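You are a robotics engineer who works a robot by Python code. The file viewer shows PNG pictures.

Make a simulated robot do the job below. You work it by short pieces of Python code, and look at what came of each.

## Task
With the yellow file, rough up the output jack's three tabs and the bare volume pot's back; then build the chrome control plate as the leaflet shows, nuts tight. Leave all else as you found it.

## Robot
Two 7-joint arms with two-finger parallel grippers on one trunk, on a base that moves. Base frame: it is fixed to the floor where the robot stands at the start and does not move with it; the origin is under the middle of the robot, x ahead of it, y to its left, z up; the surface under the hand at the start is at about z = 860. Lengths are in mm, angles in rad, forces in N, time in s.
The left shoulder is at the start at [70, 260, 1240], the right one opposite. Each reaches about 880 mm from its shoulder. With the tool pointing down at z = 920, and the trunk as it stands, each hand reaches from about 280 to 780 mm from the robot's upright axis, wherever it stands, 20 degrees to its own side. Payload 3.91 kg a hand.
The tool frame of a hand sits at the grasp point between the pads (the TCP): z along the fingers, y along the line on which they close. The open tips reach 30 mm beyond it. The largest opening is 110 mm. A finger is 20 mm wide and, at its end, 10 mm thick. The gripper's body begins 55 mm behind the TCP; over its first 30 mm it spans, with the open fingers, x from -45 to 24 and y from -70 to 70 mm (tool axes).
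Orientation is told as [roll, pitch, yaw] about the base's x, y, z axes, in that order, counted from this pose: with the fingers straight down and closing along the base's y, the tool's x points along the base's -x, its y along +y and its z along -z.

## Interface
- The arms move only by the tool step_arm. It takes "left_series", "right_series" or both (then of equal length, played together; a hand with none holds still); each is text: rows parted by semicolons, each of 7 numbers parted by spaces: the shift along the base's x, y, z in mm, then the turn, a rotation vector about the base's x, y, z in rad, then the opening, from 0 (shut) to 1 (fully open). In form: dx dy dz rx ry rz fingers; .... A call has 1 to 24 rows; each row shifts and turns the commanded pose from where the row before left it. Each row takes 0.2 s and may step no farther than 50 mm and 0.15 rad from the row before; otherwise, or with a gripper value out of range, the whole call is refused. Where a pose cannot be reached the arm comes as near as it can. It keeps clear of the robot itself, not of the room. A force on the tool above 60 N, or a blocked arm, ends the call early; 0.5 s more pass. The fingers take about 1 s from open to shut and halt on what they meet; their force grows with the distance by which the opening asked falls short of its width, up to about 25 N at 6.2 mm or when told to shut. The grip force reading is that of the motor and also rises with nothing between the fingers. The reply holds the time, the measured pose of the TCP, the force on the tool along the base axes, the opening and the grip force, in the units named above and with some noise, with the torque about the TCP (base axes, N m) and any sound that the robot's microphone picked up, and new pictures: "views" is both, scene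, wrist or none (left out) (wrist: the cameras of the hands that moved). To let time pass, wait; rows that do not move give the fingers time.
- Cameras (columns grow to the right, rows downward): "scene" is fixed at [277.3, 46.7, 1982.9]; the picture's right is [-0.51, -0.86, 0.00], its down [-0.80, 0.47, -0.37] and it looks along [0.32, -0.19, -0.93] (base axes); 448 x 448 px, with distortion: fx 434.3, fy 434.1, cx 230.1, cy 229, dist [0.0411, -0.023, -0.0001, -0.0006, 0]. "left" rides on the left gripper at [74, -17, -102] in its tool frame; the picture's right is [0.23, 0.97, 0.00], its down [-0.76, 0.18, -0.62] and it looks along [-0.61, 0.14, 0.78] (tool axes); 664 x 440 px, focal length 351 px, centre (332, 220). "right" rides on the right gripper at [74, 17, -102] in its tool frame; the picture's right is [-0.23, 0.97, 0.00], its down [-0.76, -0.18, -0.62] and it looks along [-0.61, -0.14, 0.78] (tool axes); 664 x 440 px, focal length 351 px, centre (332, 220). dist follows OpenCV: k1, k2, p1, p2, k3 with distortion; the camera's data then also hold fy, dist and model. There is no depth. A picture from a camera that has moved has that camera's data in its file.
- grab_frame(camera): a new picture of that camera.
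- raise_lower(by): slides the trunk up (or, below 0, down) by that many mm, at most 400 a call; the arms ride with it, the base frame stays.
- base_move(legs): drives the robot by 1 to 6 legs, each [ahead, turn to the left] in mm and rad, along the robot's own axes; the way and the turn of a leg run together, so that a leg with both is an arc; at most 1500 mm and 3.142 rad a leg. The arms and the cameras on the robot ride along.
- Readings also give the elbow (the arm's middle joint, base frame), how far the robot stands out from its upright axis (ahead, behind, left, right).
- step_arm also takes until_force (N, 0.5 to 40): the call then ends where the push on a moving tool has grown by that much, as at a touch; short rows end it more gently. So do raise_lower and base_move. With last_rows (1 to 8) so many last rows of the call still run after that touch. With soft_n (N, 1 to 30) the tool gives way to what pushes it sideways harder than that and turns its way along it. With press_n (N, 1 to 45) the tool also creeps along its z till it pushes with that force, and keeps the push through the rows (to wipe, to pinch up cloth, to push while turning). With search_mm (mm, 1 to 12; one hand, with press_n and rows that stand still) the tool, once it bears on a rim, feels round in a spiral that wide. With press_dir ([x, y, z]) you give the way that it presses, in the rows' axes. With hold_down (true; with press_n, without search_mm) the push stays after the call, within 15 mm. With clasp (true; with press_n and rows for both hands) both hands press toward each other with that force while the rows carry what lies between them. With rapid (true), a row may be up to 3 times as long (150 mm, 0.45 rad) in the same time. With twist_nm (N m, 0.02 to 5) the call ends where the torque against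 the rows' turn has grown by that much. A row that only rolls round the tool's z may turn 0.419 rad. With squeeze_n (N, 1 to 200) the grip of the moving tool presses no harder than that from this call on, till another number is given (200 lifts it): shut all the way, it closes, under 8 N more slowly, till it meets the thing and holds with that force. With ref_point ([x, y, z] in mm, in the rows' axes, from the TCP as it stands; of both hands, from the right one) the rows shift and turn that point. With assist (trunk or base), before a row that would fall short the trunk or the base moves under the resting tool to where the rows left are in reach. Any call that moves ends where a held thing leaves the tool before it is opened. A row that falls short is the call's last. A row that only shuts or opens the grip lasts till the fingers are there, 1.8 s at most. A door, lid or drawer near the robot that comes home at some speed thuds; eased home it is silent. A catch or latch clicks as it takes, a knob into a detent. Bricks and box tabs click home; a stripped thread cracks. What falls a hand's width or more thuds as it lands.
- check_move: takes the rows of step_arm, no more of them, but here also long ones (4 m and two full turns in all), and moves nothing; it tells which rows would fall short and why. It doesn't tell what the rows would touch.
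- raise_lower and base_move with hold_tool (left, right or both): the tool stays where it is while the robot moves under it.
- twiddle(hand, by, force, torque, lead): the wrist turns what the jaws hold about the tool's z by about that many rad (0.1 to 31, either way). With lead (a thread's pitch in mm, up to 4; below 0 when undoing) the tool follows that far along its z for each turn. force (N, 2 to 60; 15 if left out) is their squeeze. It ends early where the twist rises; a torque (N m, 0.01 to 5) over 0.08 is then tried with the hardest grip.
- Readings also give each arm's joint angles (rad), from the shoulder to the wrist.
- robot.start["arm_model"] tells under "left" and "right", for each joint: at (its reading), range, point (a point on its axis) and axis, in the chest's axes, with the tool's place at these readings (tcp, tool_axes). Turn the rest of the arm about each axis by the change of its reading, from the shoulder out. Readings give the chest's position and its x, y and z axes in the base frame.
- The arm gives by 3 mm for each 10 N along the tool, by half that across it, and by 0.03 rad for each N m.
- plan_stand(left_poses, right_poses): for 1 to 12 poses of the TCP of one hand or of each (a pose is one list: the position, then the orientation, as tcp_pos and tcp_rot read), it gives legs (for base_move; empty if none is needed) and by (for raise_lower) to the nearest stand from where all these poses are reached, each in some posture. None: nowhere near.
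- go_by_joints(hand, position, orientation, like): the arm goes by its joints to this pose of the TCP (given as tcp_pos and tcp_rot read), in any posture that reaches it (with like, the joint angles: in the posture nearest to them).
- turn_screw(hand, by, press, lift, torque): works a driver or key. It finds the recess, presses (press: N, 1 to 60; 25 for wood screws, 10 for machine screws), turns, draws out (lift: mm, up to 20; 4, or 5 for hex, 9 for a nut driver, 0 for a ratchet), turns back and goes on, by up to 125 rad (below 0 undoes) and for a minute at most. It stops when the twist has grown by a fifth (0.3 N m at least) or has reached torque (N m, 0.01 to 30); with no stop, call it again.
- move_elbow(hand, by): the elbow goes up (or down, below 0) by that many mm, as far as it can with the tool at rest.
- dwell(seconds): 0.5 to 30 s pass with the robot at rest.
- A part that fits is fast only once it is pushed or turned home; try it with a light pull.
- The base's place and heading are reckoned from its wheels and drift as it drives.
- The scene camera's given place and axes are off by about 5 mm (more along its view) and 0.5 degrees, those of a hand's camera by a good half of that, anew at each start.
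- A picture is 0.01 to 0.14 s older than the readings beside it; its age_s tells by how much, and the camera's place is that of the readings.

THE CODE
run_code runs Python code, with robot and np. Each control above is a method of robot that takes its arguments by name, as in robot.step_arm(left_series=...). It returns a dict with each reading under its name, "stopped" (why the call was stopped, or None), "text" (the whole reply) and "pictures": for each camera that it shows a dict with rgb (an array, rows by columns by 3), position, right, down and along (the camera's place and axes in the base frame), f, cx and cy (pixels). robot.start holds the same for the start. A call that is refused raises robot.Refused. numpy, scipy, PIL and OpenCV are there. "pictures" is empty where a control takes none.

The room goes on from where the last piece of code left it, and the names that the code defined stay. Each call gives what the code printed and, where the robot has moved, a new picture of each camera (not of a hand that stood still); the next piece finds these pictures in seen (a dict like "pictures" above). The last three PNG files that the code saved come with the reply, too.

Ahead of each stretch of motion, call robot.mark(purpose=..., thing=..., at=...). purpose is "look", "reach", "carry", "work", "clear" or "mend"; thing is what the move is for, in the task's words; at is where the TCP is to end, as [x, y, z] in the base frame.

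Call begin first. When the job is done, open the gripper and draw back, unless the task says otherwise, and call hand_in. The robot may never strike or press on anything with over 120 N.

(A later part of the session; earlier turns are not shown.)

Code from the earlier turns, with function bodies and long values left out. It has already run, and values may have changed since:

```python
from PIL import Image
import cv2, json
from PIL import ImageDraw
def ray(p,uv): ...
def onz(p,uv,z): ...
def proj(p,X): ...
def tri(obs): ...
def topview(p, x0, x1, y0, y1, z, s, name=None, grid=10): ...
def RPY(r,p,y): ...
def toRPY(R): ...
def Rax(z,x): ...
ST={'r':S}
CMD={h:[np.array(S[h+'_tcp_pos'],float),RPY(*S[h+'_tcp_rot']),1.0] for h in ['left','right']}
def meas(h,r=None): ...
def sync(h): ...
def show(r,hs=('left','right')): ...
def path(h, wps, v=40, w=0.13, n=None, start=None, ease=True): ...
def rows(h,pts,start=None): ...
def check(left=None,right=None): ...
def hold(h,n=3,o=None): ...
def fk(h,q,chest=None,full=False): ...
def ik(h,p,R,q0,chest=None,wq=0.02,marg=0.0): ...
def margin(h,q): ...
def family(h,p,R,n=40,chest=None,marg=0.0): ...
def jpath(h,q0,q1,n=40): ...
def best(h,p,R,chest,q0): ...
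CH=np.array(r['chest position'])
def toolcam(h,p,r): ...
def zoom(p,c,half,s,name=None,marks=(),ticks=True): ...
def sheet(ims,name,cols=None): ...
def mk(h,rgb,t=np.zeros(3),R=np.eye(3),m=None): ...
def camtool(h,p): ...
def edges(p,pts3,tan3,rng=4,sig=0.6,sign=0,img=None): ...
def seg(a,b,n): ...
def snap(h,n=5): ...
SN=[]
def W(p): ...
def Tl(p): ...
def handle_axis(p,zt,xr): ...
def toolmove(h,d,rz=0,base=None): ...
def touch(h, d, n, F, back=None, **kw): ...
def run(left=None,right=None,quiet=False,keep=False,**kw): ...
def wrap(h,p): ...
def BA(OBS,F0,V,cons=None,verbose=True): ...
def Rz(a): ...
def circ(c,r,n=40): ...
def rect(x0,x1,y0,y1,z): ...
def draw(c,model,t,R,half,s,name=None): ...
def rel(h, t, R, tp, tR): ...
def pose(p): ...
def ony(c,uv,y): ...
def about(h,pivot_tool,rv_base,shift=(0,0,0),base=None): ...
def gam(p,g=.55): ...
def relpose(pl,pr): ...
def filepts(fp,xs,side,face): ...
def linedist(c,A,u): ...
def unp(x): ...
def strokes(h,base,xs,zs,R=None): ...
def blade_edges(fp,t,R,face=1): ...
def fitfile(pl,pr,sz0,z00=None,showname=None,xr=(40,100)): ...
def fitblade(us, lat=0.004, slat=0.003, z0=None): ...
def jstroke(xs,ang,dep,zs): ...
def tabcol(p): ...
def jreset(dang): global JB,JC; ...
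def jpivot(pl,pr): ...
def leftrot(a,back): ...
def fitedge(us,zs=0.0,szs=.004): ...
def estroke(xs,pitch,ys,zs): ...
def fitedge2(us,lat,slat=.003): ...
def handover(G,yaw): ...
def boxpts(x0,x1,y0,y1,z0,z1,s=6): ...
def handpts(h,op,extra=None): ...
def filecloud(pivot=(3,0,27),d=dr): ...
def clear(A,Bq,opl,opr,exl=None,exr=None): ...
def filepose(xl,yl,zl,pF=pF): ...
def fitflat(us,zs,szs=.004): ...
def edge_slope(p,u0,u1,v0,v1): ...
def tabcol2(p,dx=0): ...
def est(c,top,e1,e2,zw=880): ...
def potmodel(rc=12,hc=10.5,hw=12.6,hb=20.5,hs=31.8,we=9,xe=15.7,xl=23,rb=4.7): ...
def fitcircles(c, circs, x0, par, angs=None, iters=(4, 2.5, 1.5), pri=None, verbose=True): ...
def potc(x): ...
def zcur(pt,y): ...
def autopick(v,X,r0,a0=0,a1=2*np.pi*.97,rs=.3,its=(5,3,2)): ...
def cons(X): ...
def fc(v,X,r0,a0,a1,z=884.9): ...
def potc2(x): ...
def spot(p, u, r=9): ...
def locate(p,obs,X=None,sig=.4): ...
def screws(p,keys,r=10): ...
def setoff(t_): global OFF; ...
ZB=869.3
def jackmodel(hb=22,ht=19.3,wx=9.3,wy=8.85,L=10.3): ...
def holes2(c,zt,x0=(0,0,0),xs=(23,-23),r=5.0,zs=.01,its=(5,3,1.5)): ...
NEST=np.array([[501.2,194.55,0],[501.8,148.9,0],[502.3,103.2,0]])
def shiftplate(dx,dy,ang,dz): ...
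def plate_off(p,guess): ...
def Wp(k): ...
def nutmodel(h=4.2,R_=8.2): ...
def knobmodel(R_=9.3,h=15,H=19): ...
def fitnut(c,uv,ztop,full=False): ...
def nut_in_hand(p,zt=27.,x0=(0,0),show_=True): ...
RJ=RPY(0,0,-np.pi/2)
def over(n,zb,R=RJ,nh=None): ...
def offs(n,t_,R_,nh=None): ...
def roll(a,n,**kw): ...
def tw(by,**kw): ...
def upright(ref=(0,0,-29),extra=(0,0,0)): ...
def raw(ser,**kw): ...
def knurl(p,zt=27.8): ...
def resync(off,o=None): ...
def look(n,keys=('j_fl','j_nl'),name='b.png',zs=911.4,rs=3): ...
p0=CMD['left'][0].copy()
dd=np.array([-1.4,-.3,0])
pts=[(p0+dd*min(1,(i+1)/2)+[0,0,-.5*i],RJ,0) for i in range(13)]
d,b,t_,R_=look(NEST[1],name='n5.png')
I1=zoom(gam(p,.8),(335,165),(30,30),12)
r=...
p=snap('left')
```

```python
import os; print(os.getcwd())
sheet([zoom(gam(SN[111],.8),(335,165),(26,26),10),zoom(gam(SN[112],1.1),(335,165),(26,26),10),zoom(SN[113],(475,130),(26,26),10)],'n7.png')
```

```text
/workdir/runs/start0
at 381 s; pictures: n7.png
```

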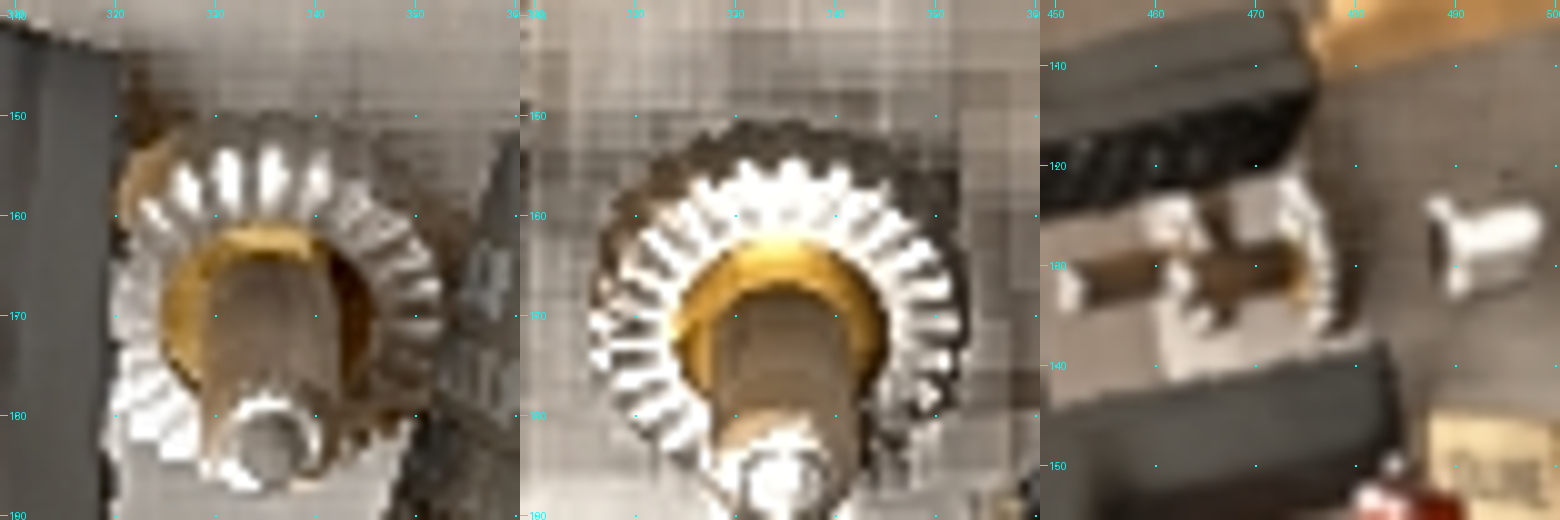

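```python
o=ST['r']['left_opening']/110
r=raw('0.2 0.2 -1.3 -0.002 -0.003 0 %.3f'%o)
r=tw(14,lead=.75,force=15,torque=.25)
p=snap('left'); pr_=snap('right',3)
sheet([zoom(gam(p,1.1),(335,168),(26,26),12),zoom(pr_,(475,130),(26,26),12)],'n8.png')
```

```text
left pos [500.2, 148.1, 927.0] rot [-0.005, 0.002, 2.011] F [-0.2, 0.1, 0.5] T [-0.01, 0.01, 0.0] open 24.9 gf 0.2
['clock: 381.9', "left joints allow a turn about the tool's z of: [1.92, -4.014]"] stopped None
left pos [500.1, 148.4, 926.4] rot [0.005, -0.001, 1.458] F [-0.8, -0.3, 0.0] T [0.01, -0.01, 0.03] open 24.8 gf 0.0
['clock: 425.3', 'fingers rolled: 9.425', 'strokes: 6', 'stopped: it turns too hard, or the strokes slip, at about 0.18 N m'] stopped it turns too hard, or the strokes slip, at about 0.18 N m
[1.534, 0.401, -1.691, 2.103, -1.471, -0.093, -1.557]
snap 114 left cam-cmd [-3.1  2.8  0.4] meas-cmd [-6.   3.3  0. ] rot [ 0.0004  0.0041 -0.0012] [0.0016 0.0049 0.    ]
snap 115 right cam-cmd [-3.3 -1.6 -0.9] meas-cmd [-1.7 -0.8  0. ] rot [0.0014 0.005  0.0031] [-0.0008  0.0026  0.0024]
at 425 s; pictures: scene, left, n8.png
```

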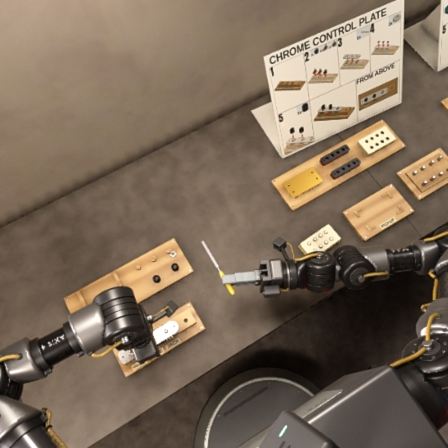

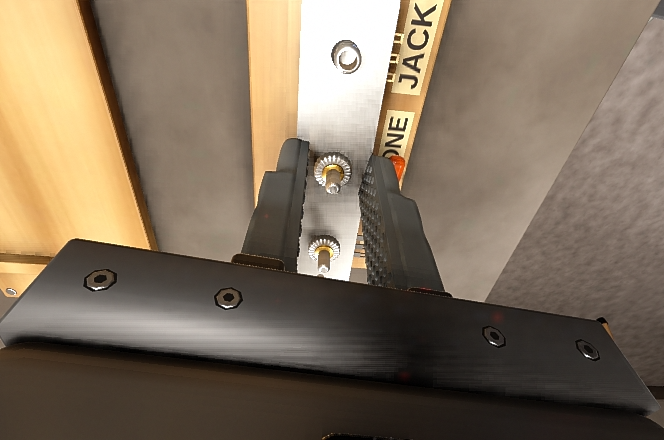

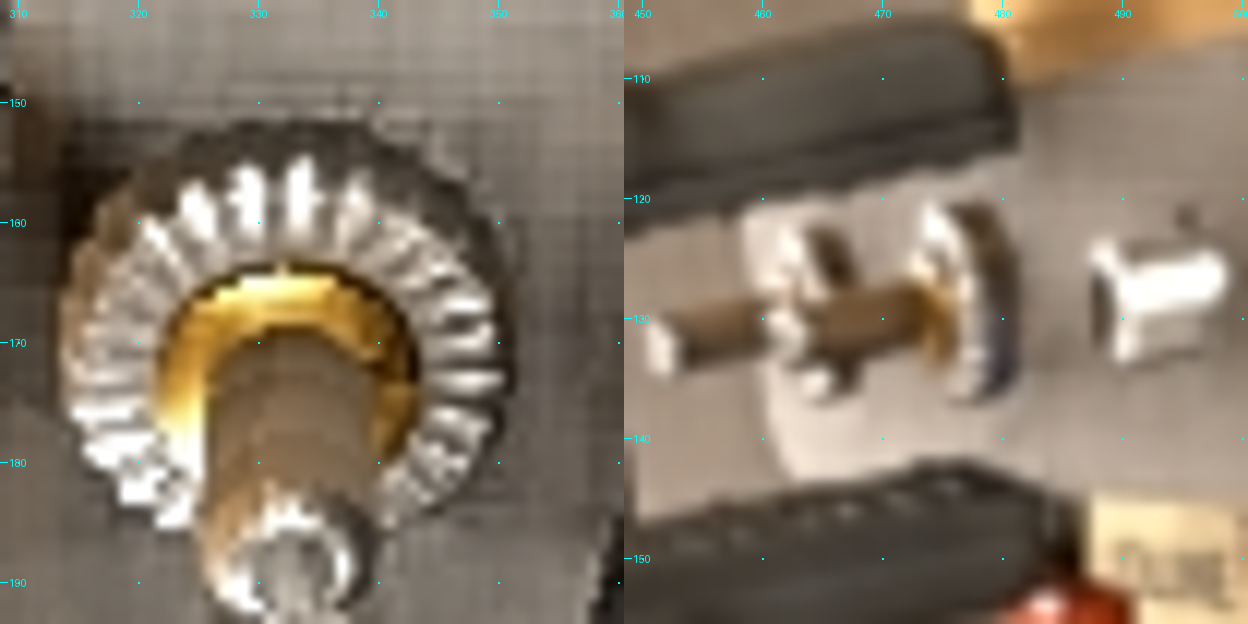

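```python
def polar(ps,name):
    ims=[]
    for p in ps:
        ct=Tl(p); x,_=fitcircles(ct,lambda x:[((x[0],x[1],26.5),4.7,-2.,2.)],[0,0],[2,2],iters=(3,2,1.5),verbose=False); R=p['meas'][1]; print(x.round(2))
        A=np.linspace(-np.pi,np.pi,1440); rr=np.linspace(9.5,4,110); w=np.stack([np.cos(A),np.sin(A),0*A],1)@R
        P=(rr[:,None,None]*w[None]+[x[0],x[1],27.2]).reshape(-1,3); uv=proj(ct,P).reshape(110,1440,2).astype(np.float32)
        I=Image.fromarray(cv2.remap(gam(p,1.3)['rgb'],uv[...,0],uv[...,1],cv2.INTER_CUBIC)); d=ImageDraw.Draw(I)
        for j in range(24): d.line([(j*60,0),(j*60,14)],fill=(255,0,0)); d.line([(j*60,96),(j*60,110)],fill=(255,0,0))
        ims.append(I)
    sheet(ims,name,1)
pa=SN[114]
r=raw('1.0 0 0 0 0 0 0; 0 0 0 0 0 0 0',squeeze_n=200)
r=raw('; '.join(['0 0 0 0 0 -0.065 0']*6),twist_nm=.4)
pb=snap('left'); polar([pa,pb],'k4.png')
```

```text
left pos [501.0, 147.4, 926.6] rot [0.005, -0.003, 1.457] F [-0.6, 2.3, 0.0] T [-0.01, -0.02, 0.04] open 15.0 gf 25.3
['clock: 425.9', "left joints allow a turn about the tool's z of: [1.396, -4.538]"] stopped None
left pos [500.4, 147.5, 926.2] rot [0.006, 0.002, 1.066] F [0.0, -0.3, 0.7] T [0.0, 0.01, 0.07] open 15.0 gf 25.4
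['clock: 427.6', "left joints allow a turn about the tool's z of: [1.047, -4.887]"] stopped None
snap 116 left cam-cmd [-3.5  2.1  0.9] meas-cmd [-5.7  2.4 -0.2] rot [-0.0017  0.0058 -0.3917] [-0.0001  0.0064 -0.392 ]
[-0.77 -0.57]
[-1.31  0.17]
at 428 s; pictures: scene, left, k4.png
```

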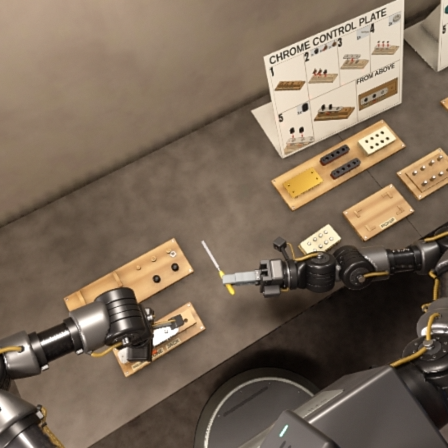

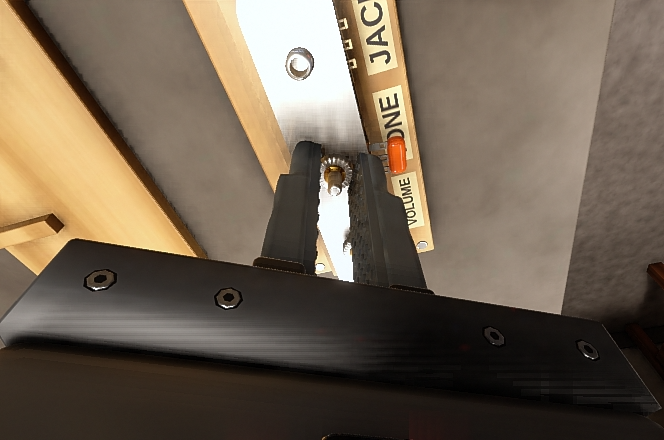

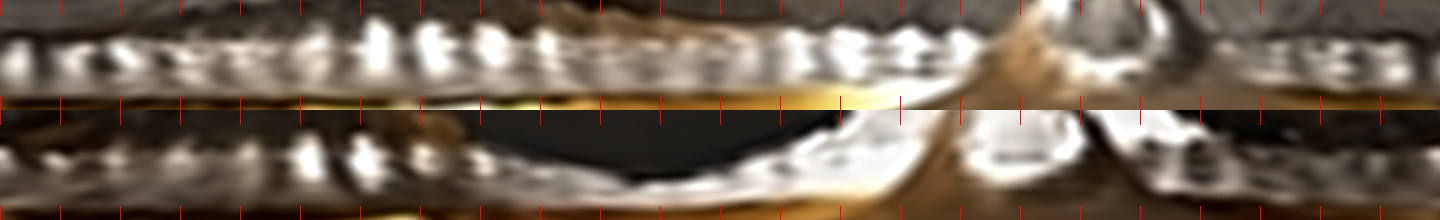

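```python
resync((-5,3,0),0)
p0=CMD['left'][0].copy(); R0_=CMD['left'][1].copy()
pC=np.array([676.6,-5.7,ZB+30]); RC=RPY(0,0,.45-np.pi); OFFB=np.array([-5.5,3,1.5])
up=[(p0+[0,0,.3],R0_,.24),(p0+[0,0,1],R0_,.24)]+path('left',[(p0+[0,0,26],R0_,.24)],v=12,start=(p0+[0,0,1],R0_,.24))
pts=path('left',[((570,115,962),RPY(0,0,-4.2),.24),((650,45,955),RPY(0,0,-3.2),.24),(pC+[-2,3,34]-OFFB,RC,.24),(pC+[0,0,18]-OFFB,RC,.24)],v=36,start=up[-1])
clear(pts,[CMD['right']],26,9,exr=filecloud((3,0,24)))
print(best('left',pC,RC,CH,ST['r']['left_joint angles']))
robot.mark(purpose='clear',thing='second nut',at=(p0+[-5,3,26]).tolist())
r=run(left=up,quiet=True)
robot.mark(purpose='reach',thing='third nut',at=pC.tolist())
print(len(pts)); 
r=run(left=pts+[pts[-1]]); print(r['left_joint angles'])
p=snap('left'); k=len(SN)-1; c=Wp(k); t_,R_=pose(p); print(t_)
xc=fitnut(c,proj(c,(pC[0],pC[1],ZB+4)),ZB+4); print('nut in tool',R_.T@(np.array([xc[0],xc[1],ZB+4])-t_))
draw(gam(c),nutmodel(4,7.9),np.array([xc[0],xc[1],ZB+4]),np.eye(3),(60,45),8,'n9.png')
```

```text
gap [96, 96, 100, 99, 98, 102, 100, 99, 98, 101, 103, 92, 80, 69, 63, 55, 43, 26, 25, 31, 36, 37] lowest [885 950]
(0.2, array([ 1.56075855, -0.19572398, -1.9610314 ,  0.84970396, -1.26608   ,  0.2453239 , -0.03554864]))
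22
left pos [677.8, -3.7, 912.9] rot [0.0, -0.006, -2.691] F [0.3, -0.6, -0.3] T [0.01, -0.06, 0.02] open 26.7 gf 0.0
['clock: 434.4', "left joints allow a turn about the tool's z of: [3.491, -3.142]"] stopped None
[1.63, -0.183, -2.026, 0.927, -1.22, 0.326, 0.035]
snap 117 left cam-cmd [-3.6  5.5 -1.5] meas-cmd [-4.3  5.  -2.9] rot [-0.0017  0.0045  0.0006] [-0.0026  0.0054  0.0006]
[678.1667505   -3.45129153 913.62340148]
[677.39  -4.48   7.83   4.59] [0.05 0.05 0.06 0.04] rms 0.41
nut in tool [-0.92714658  0.59364381 40.32885202]
at 434 s; pictures: scene, left, n9.png
```

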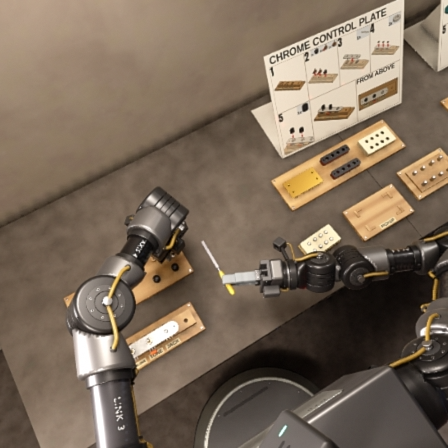

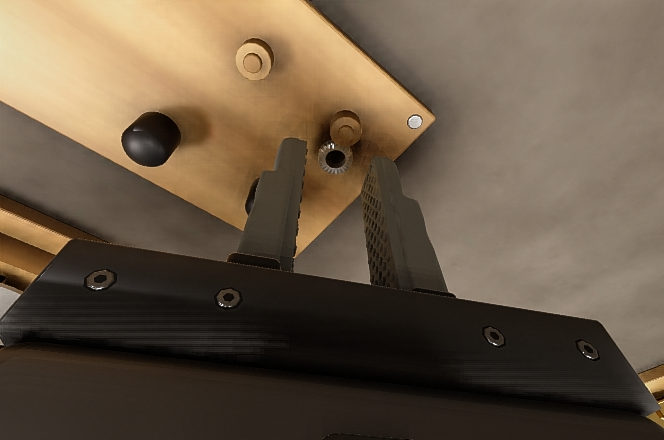

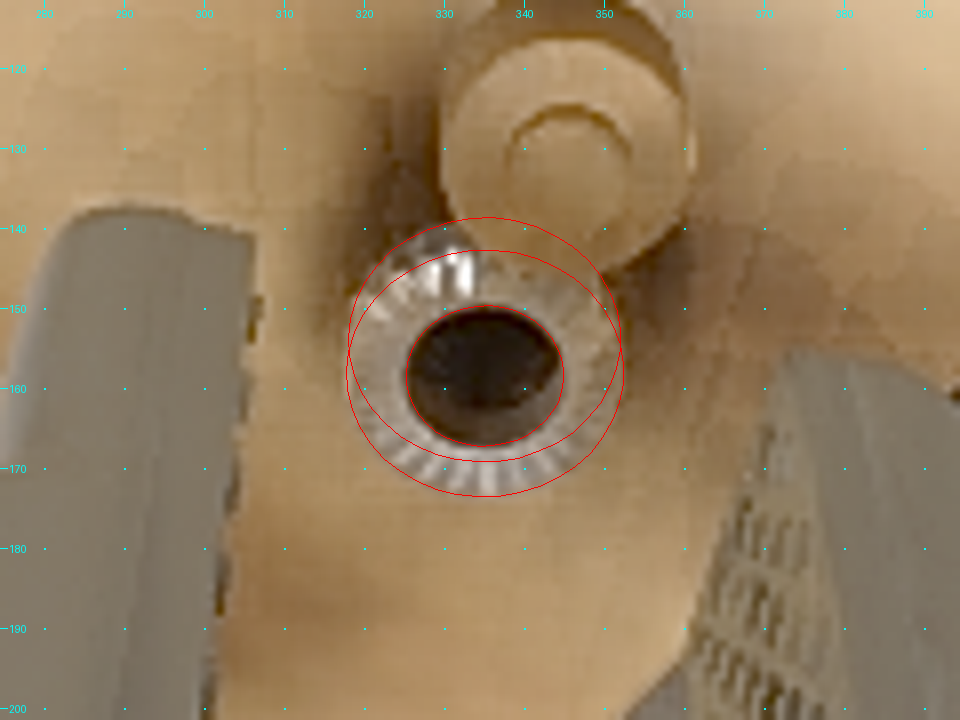

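```python
pg=onz(c,(345.3,132.5),ZB+9.8); print(pg,np.arctan2(pg[1]-xc[1],pg[0]-xc[0]))
p0=CMD['left'][0].copy(); dd=np.array([-1.0,-1.0,0]); dz=t_[2]-902.5
pts=path('left',[(p0+dd+[0,0,-4],RC,.23),(p0+dd+[0,0,-dz],RC,.22)],v=4)
pts+=[(p0+dd+[0,0,-dz-.5*(i+1)],RC,.22) for i in range(10)]
r=run(left=pts,until_force=2.5,keep=(0,0,1))
p=snap('left'); k=len(SN)-1; c=Wp(k); t_,R_=pose(p); print(t_)
x,I=nut_in_hand(p,zt=26.4); I.save('n10.png')
```

```text
[691.94341504   2.01314133 879.1       ] 0.41947612885803476
left pos [678.3, -6.9, 899.9] rot [0.0, -0.004, -2.691] F [-0.2, -0.6, -0.1] T [0.04, -0.01, -0.01] open 24.9 gf 0.1
['clock: 437.6', "left joints allow a turn about the tool's z of: [3.491, -3.142]"] stopped None
snap 118 left cam-cmd [-3.1  2.5  2.4] meas-cmd [-2.8  2.8  0.2] rot [-0.0021  0.0026 -0.0001] [-0.0017  0.0036  0.0006]
[678.14642207  -7.05104381 900.97660509]
[-0.17  0.05  5.22  4.46  7.56] [0.09 0.08 0.07 0.31 0.14] rms 0.47
at 438 s; pictures: scene, left, n10.png
```

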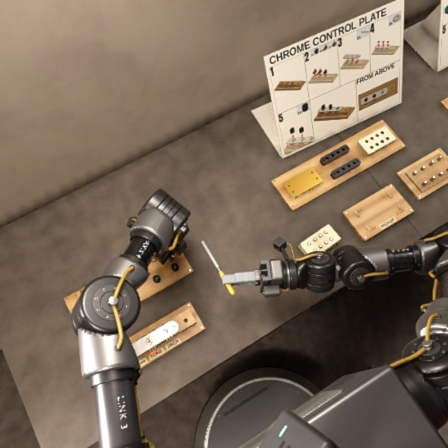

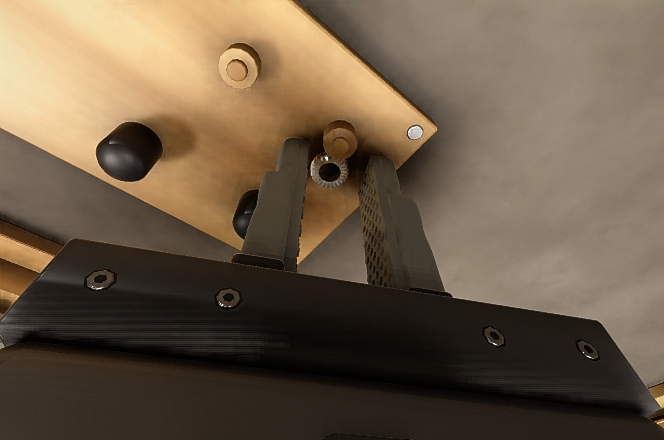

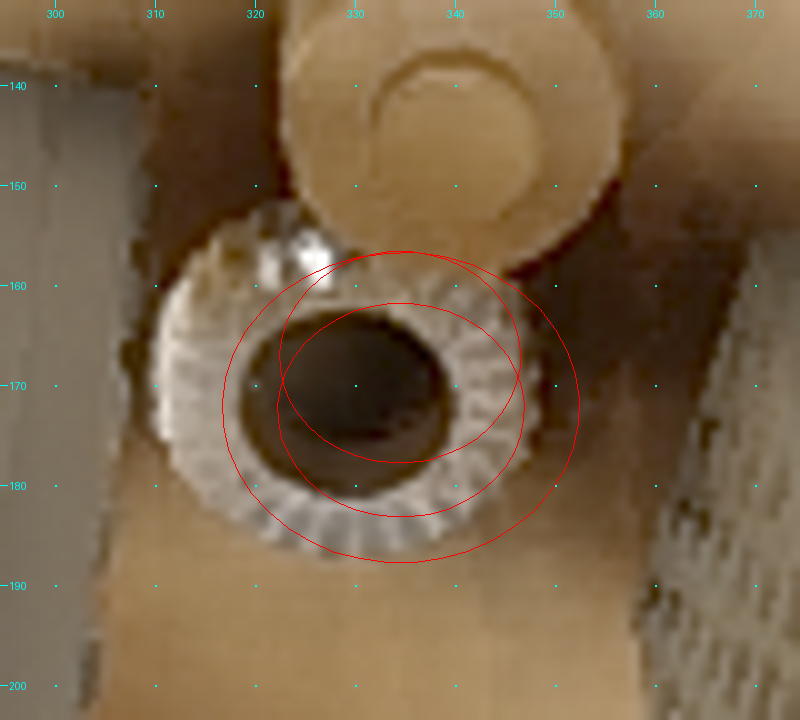

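```python
x,I=nut_in_hand(p,zt=27,x0=(-.3,-2.3))
p0=CMD['left'][0].copy(); dd=RC@np.array([x[0]-.1,x[1]*.85,0]); print(dd)
pts=[(p0+dd*min(1,(i+1)/2)+[0,0,-.4*max(0,i-1)],RC,.22) for i in range(10)]
r=run(left=pts,until_force=2.5,keep=(0,0,1))
p=snap('left'); k=len(SN)-1; c=Wp(k); t_,R_=pose(p); print(t_)
x,I=nut_in_hand(p,zt=26.4); I.save('n11.png')
```

```text
[-0.71 -2.19  4.61  4.26  7.68] [0.05 0.05 0.04 0.21 0.09] rms 0.14
[-1.53779237  1.32313502  0.        ]
left pos [677.9, -6.3, 899.0] rot [0.0, -0.004, -2.691] F [0.3, 0.3, 0.9] T [-0.02, -0.04, -0.01] open 24.8 gf 0.1
['clock: 438.8', "left joints allow a turn about the tool's z of: [3.491, -3.142]", "stopped in row 3 (left hand): the force on the tool changed by as much as was asked; the commanded pose now lies on the row's line, as far along as the tool got"] stopped stopped in row 3 (left hand): the force on the tool changed by as much as was asked; the commanded pose now lies on the row's line, as far along as the tool got
snap 119 left cam-cmd [-1.6  3.2  2. ] meas-cmd [-1.7  2.1  0. ] rot [-0.0012  0.0035 -0.0009] [-0.0017  0.0036  0.0006]
[677.9301206   -5.73096318 899.98261769]
[-0.31 -0.47  4.56  4.25  7.53] [0.05 0.05 0.04 0.21 0.09] rms 0.16
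at 439 s; pictures: scene, n11.png
```

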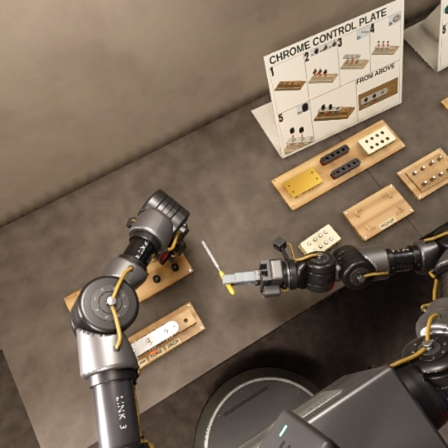

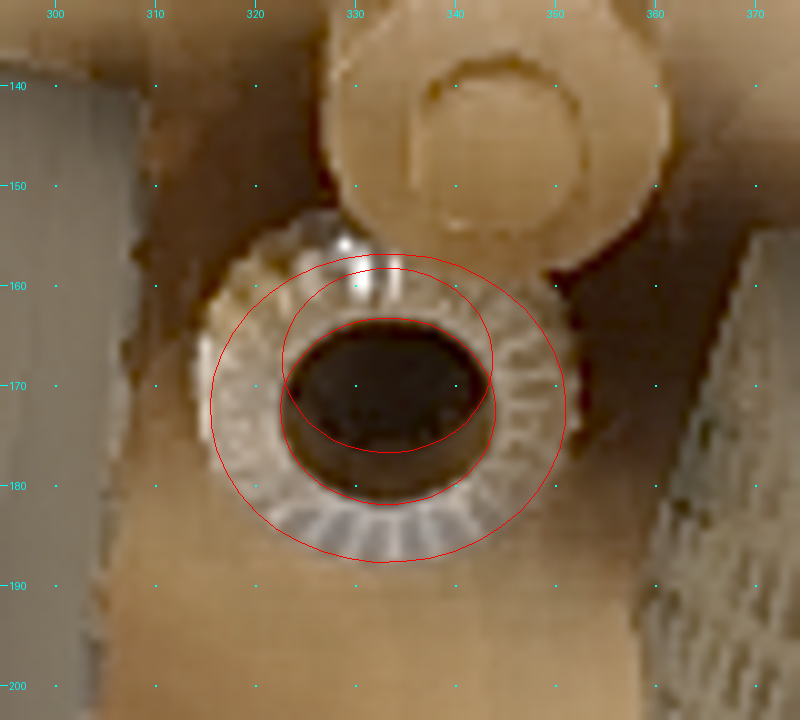

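```python
p0=CMD['left'][0]+RC@np.array([-.1,-.4,0])+[0,0,.6]
r=run(left=[(p0,RC,.22),(p0,RC,0.0),(p0,RC,0.0)],squeeze_n=200)
assert 13<r['left_opening']<17
robot.mark(purpose='carry',thing='third nut',at=over(NEST[2],900).tolist())
r=run(left=path('left',[(p0+[-1,-.4,8],RC,0),(p0+[-3,0,24],RC,0)],v=12))
p=snap('left',3); x,I=nut_in_hand(p); NH=np.array([x[0],x[1],31.]); I.save('n12.png')
OFFJ=np.array([-3.5,2.6,1.]); tg=over(NEST[2],907.5)
pts=path('left',[(p0+[-14,22,40],RPY(0,0,-2.55),0),((590,85,952),RPY(0,0,-2.0),0),(tg+[2,0,13]-OFFJ,RJ,0),(tg-OFFJ,RJ,0)],v=35)
clear(pts,[CMD['right']],15,9,exr=filecloud((3,0,24)))
```

```text
left pos [675.4, -4.8, 900.6] rot [0.0, -0.004, -2.691] F [-0.6, -0.8, 0.2] T [-0.01, -0.03, 0.0] open 15.0 gf 24.8
['clock: 439.8', "left joints allow a turn about the tool's z of: [3.491, -3.142]"] stopped None
left pos [671.9, -5.1, 924.4] rot [0.001, -0.004, -2.691] F [0.7, 0.3, -0.1] T [-0.01, -0.01, 0.01] open 15.0 gf 25.3
['clock: 440.9', "left joints allow a turn about the tool's z of: [3.491, -2.967]"] stopped None
snap 120 left cam-cmd [-3.9  4.3  2.4] meas-cmd [-4.4  3.   0.8] rot [-0.0014  0.0038 -0.0013] [-0.0026  0.0032  0.0006]
[-0.28  0.19  4.66  4.28  7.72] [0.05 0.05 0.04 0.19 0.09] rms 0.17
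gap [34, 39, 47, 59, 71, 83, 92, 104, 109, 109, 109] lowest [901 950]
at 441 s; pictures: scene, left, n12.png
```

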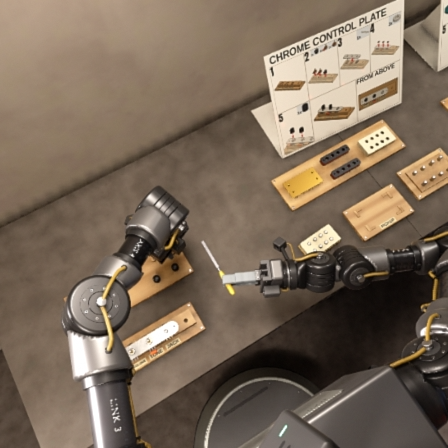

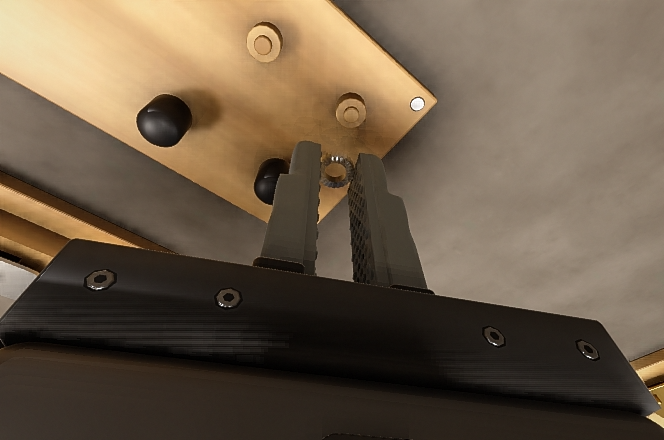

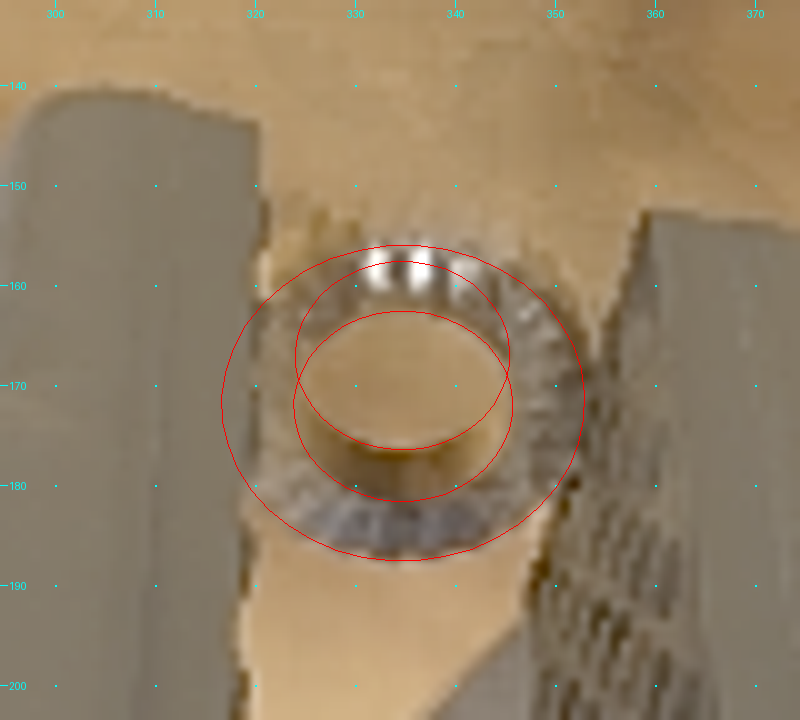

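```python
r=run(left=pts+[pts[-1]])
d,b,t_,R_=look(NEST[2],name='n13.png',zs=901.7,rs=3.2)
```

```text
left pos [501.2, 103.2, 938.4] rot [0.002, -0.003, -1.574] F [-0.2, 0.9, -0.8] T [0.01, 0.03, 0.01] open 14.9 gf 25.0
['clock: 443.7', "left joints allow a turn about the tool's z of: [4.887, -1.222]"] stopped None
snap 121 left cam-cmd [-4.2  2.3  1.3] meas-cmd [-4.4  2.3  0.9] rot [-0.0024 -0.0029 -0.0029] [-0.003  -0.002  -0.0032]
[] to go [0.75 0.36 0.  ] nut bottom [501.55 102.84 907.61]
snap 122 right cam-cmd [-3.5 -1.6 -0.7] meas-cmd [-1.9 -0.8  0.1] rot [0.0013 0.0046 0.003 ] [-0.0008  0.0026  0.0024]
at 444 s; pictures: scene, left, n13.png
```

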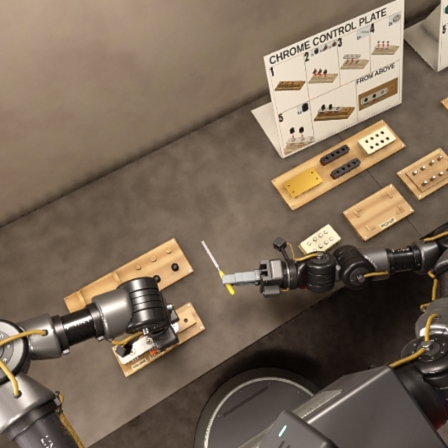

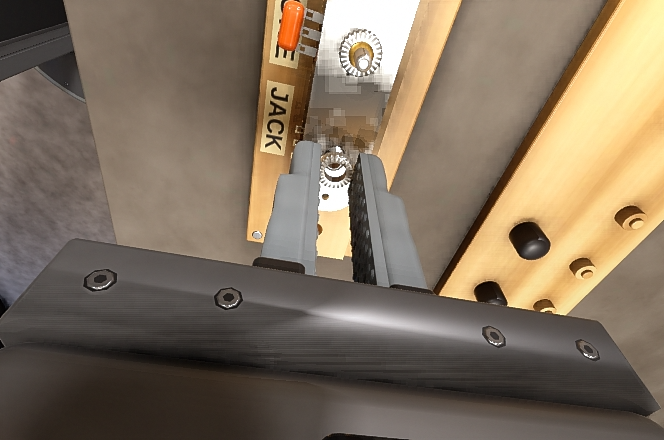

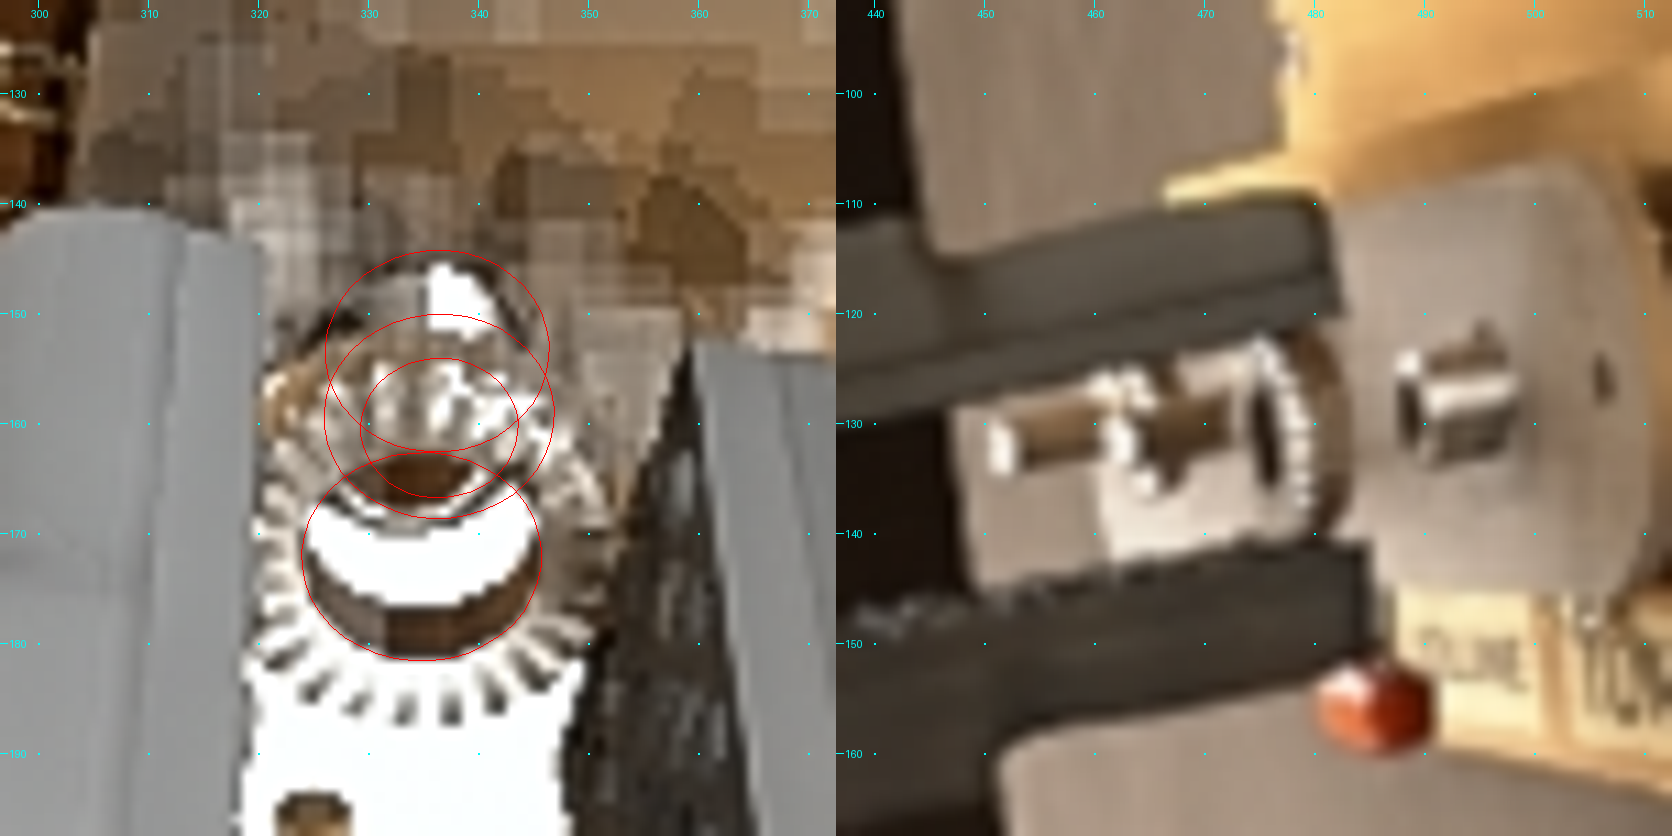

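```python
p0=CMD['left'][0].copy(); dd=np.array([-.3,-.2,0])
pts=[(p0+dd+[0,0,-.9*(i+1)],RJ,0) for i in range(5)]
r=run(left=pts,until_force=2.5,keep=(0,0,1))
d,b,t_,R_=look(NEST[2],name='n14.png',zs=901.7,rs=3.2)
```

```text
left pos [500.6, 103.8, 933.7] rot [0.0, -0.003, -1.574] F [0.7, 0.0, -0.5] T [0.01, 0.04, -0.02] open 14.9 gf 24.9
['clock: 445.1', "left joints allow a turn about the tool's z of: [4.887, -1.222]"] stopped None
snap 123 left cam-cmd [-4.6  3.8  3.3] meas-cmd [-4.7  3.1  0.7] rot [ 0.0002 -0.0002 -0.0052] [-0.003   0.     -0.0032]
[] to go [ 1.44 -0.64  0.  ] nut bottom [500.86 103.84 904.  ]
snap 124 right cam-cmd [-3.3 -1.6 -0.9] meas-cmd [-1.7 -0.8  0. ] rot [0.0014 0.005  0.0031] [-0.0008  0.0026  0.0024]
at 445 s; pictures: scene, left, n14.png
```

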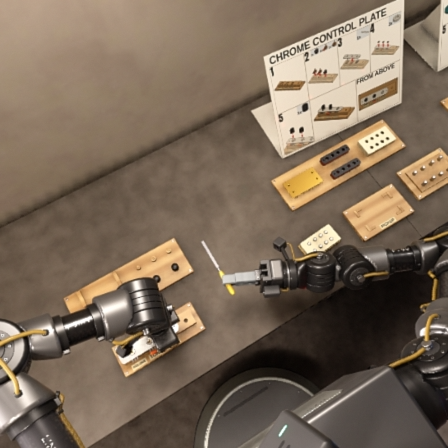

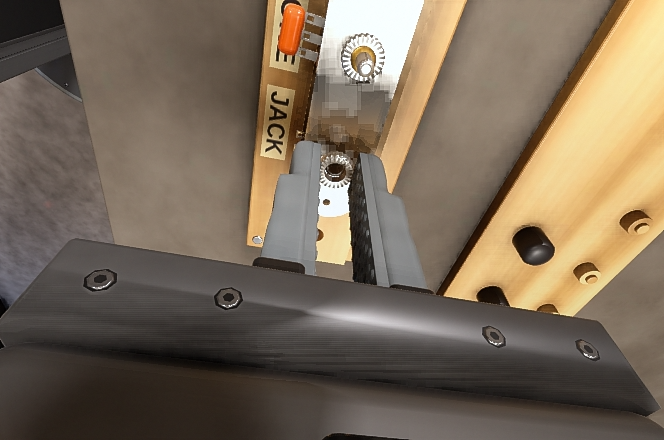

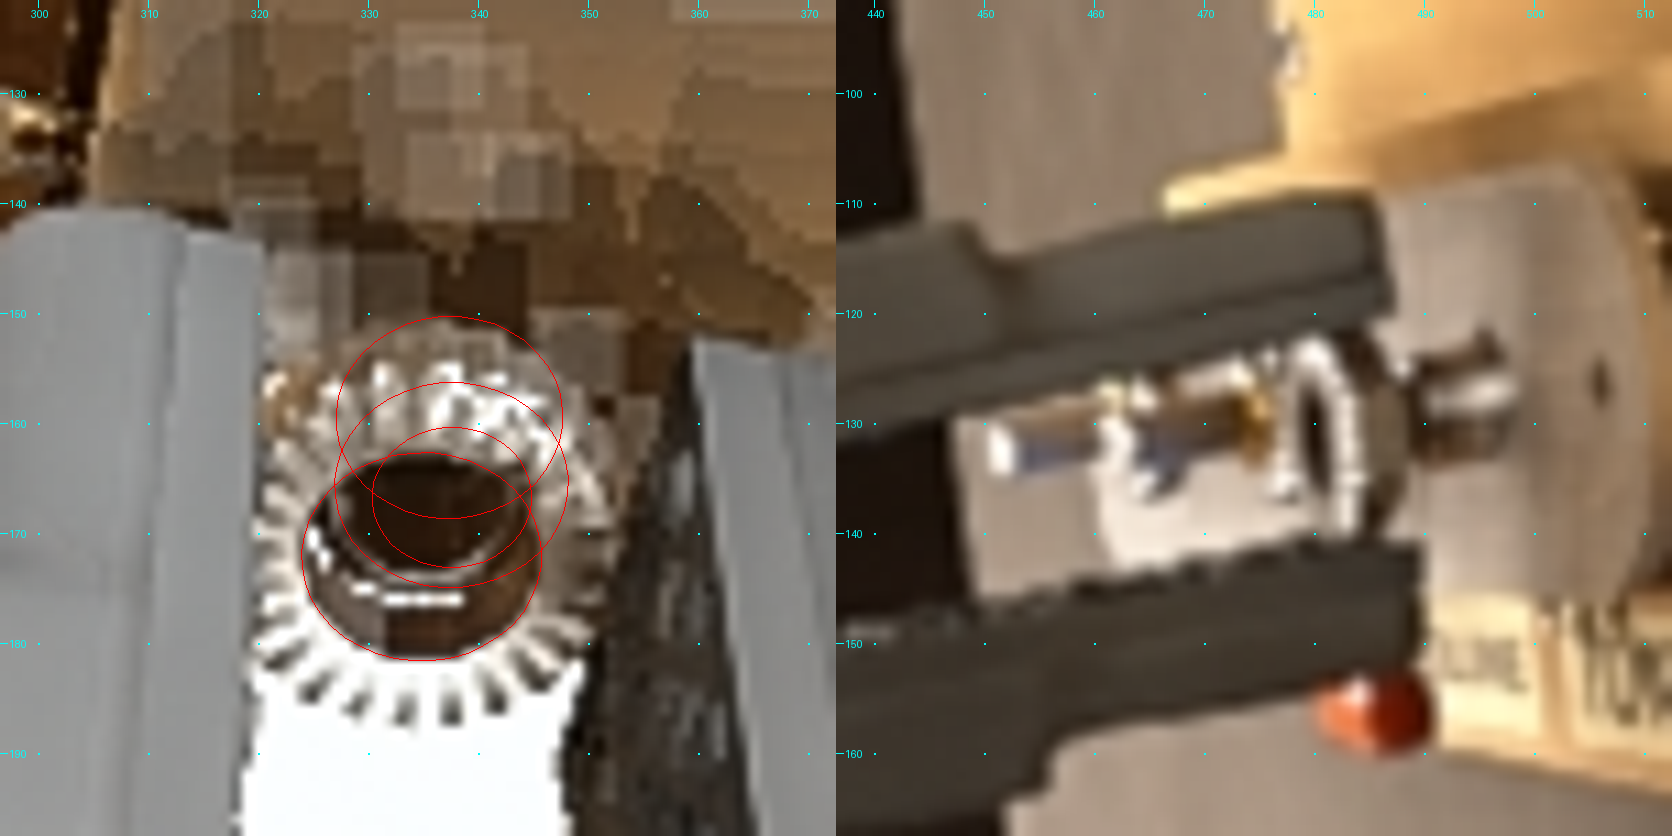

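```python
p0=CMD['left'][0].copy(); dd=np.array([.3,-.7,0])
pts=[(p0+dd*min(1,(i+1)/2)+[0,0,-.5*i],RJ,0) for i in range(14)]
r=run(left=pts,until_force=3,keep=(0,0,1))
d,b,t_,R_=look(NEST[2],name='n15.png',zs=901.7,rs=3.2)
```

```text
left pos [501.8, 103.2, 928.5] rot [0.0, -0.004, -1.574] F [0.0, -1.5, -0.1] T [-0.1, 0.06, 0.01] open 14.9 gf 25.6
['clock: 447.5', "left joints allow a turn about the tool's z of: [4.887, -1.222]", "stopped in row 10 (left hand): the force on the tool changed by as much as was asked; the commanded pose now lies on the row's line, as far along as the tool got"] stopped stopped in row 10 (left hand): the force on the tool changed by as much as was asked; the commanded pose now lies on the row's line, as far along as the tool got
snap 125 left cam-cmd [-1.7  2.9  2. ] meas-cmd [-3.8  3.2  0. ] rot [-0.0046  0.0005 -0.0023] [-0.004   0.     -0.0032]
[] to go [-0.72  0.57  0.  ] nut bottom [503.02 102.63 898.52]
snap 126 right cam-cmd [-3.4 -1.9 -0.9] meas-cmd [-1.8 -1.1  0. ] rot [0.0017 0.0048 0.0029] [-0.0008  0.0026  0.0024]
at 448 s; pictures: scene, left, n15.png
```

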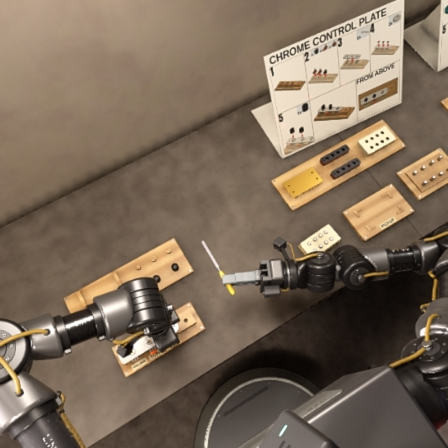

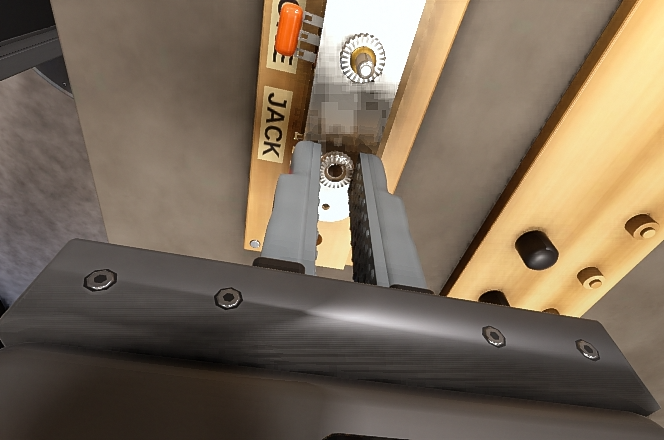

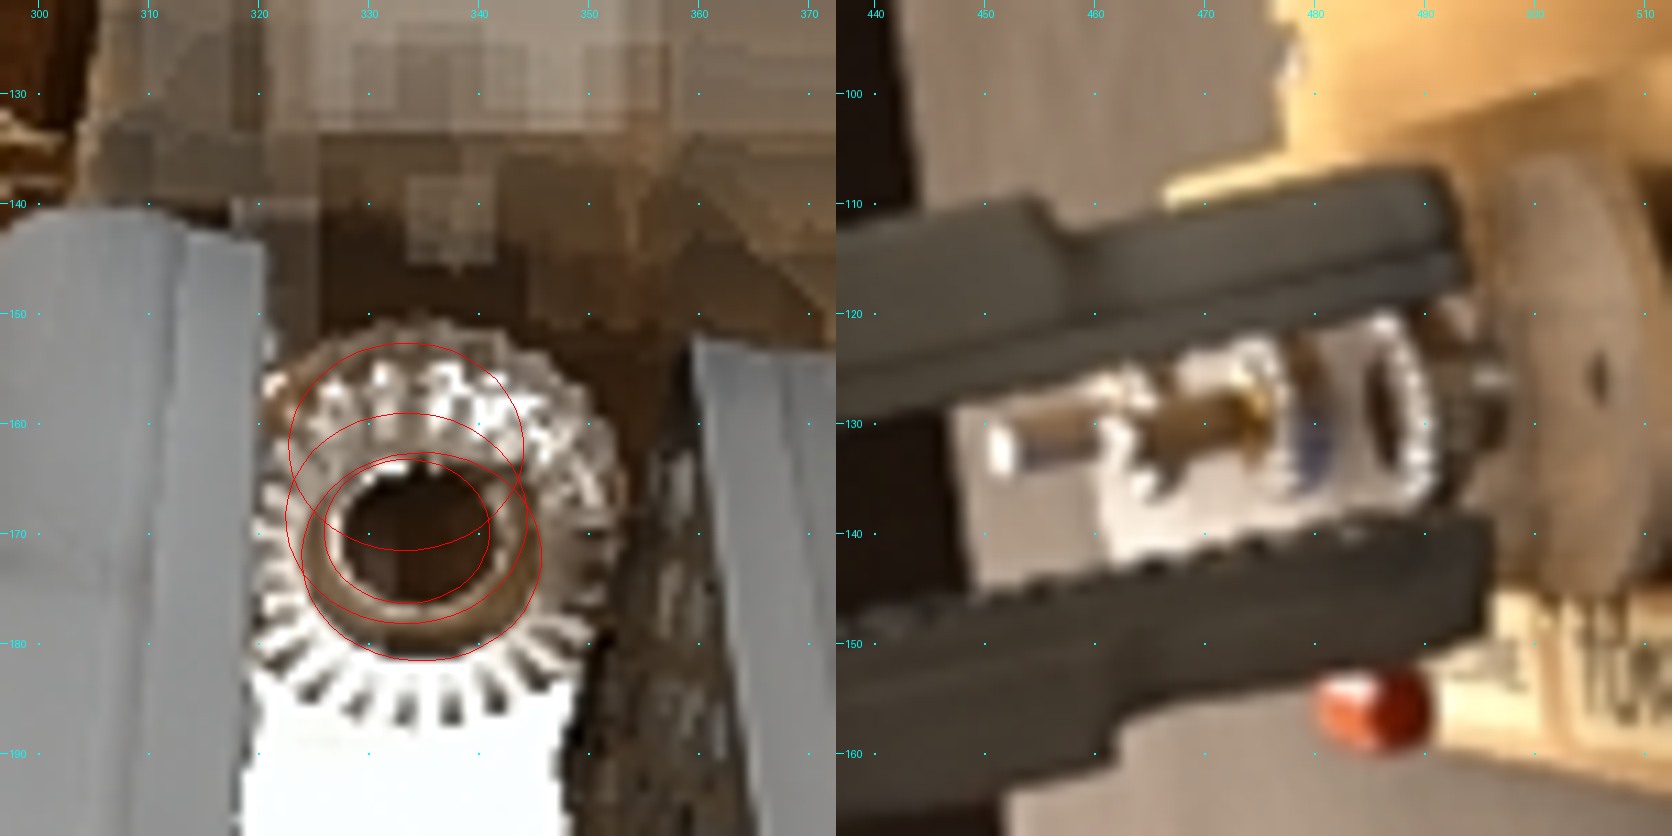

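```python
clear([(CMD['left'][0],RPY(0,0,y)) for y in np.arange(-1.57,-7,-.5)],[CMD['right']],25,9,exr=filecloud((3,0,24)))
robot.mark(purpose='work',thing='third nut',at=over(NEST[2],895.2).tolist())
r=roll(3.4,12,press_n=3,twist_nm=.12)
p=snap('left',3); I1=zoom(gam(p,.8),(335,168),(26,26),10)
if not r['stopped']:
    r=tw(15,lead=.75,force=15,torque=.25)
p=snap('left'); pr_=snap('right',3)
sheet([I1,zoom(gam(p,1),(335,168),(26,26),10),zoom(pr_,(485,130),(26,26),10)],'n16.png'); import time; time.sleep(.3)
```

```text
gap [108, 93, 75, 88, 85, 86, 60, 52, 74, 85, 82] lowest [898 950]
left pos [502.0, 103.5, 928.0] rot [0.004, 0.006, 1.305] F [-0.7, -1.7, 2.8] T [-0.1, -0.05, 0.03] open 14.9 gf 24.7
['clock: 450.4', "left joints allow a turn about the tool's z of: [1.396, -4.538]"] stopped None
snap 127 left cam-cmd [-3.   4.2  1.3] meas-cmd [-3.6  3.5  0. ] rot [-0.0027  0.0049 -0.0059] [-0.0048  0.0054 -0.0074]
left pos [501.0, 102.8, 925.6] rot [-0.013, -0.008, 2.005] F [-0.7, 0.0, 0.3] T [0.0, 0.02, 0.01] open 25.1 gf 0.1
['clock: 502.1', 'fingers rolled: 14.992', 'strokes: 6'] stopped None
[1.571, 0.264, -1.723, 2.046, -1.449, -0.075, -0.93]
snap 128 left cam-cmd [-3.2  3.5  1.6] meas-cmd [-4.6  2.8  0. ] rot [ 0.0121 -0.008  -0.0002] [ 0.0127 -0.0084 -0.0001]
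snap 129 right cam-cmd [-3.4 -1.7 -0.9] meas-cmd [-1.2 -1.4  0.3] rot [0.0014 0.0049 0.003 ] [-0.0008  0.0026  0.0024]
at 502 s; pictures: scene, left, n16.png
```

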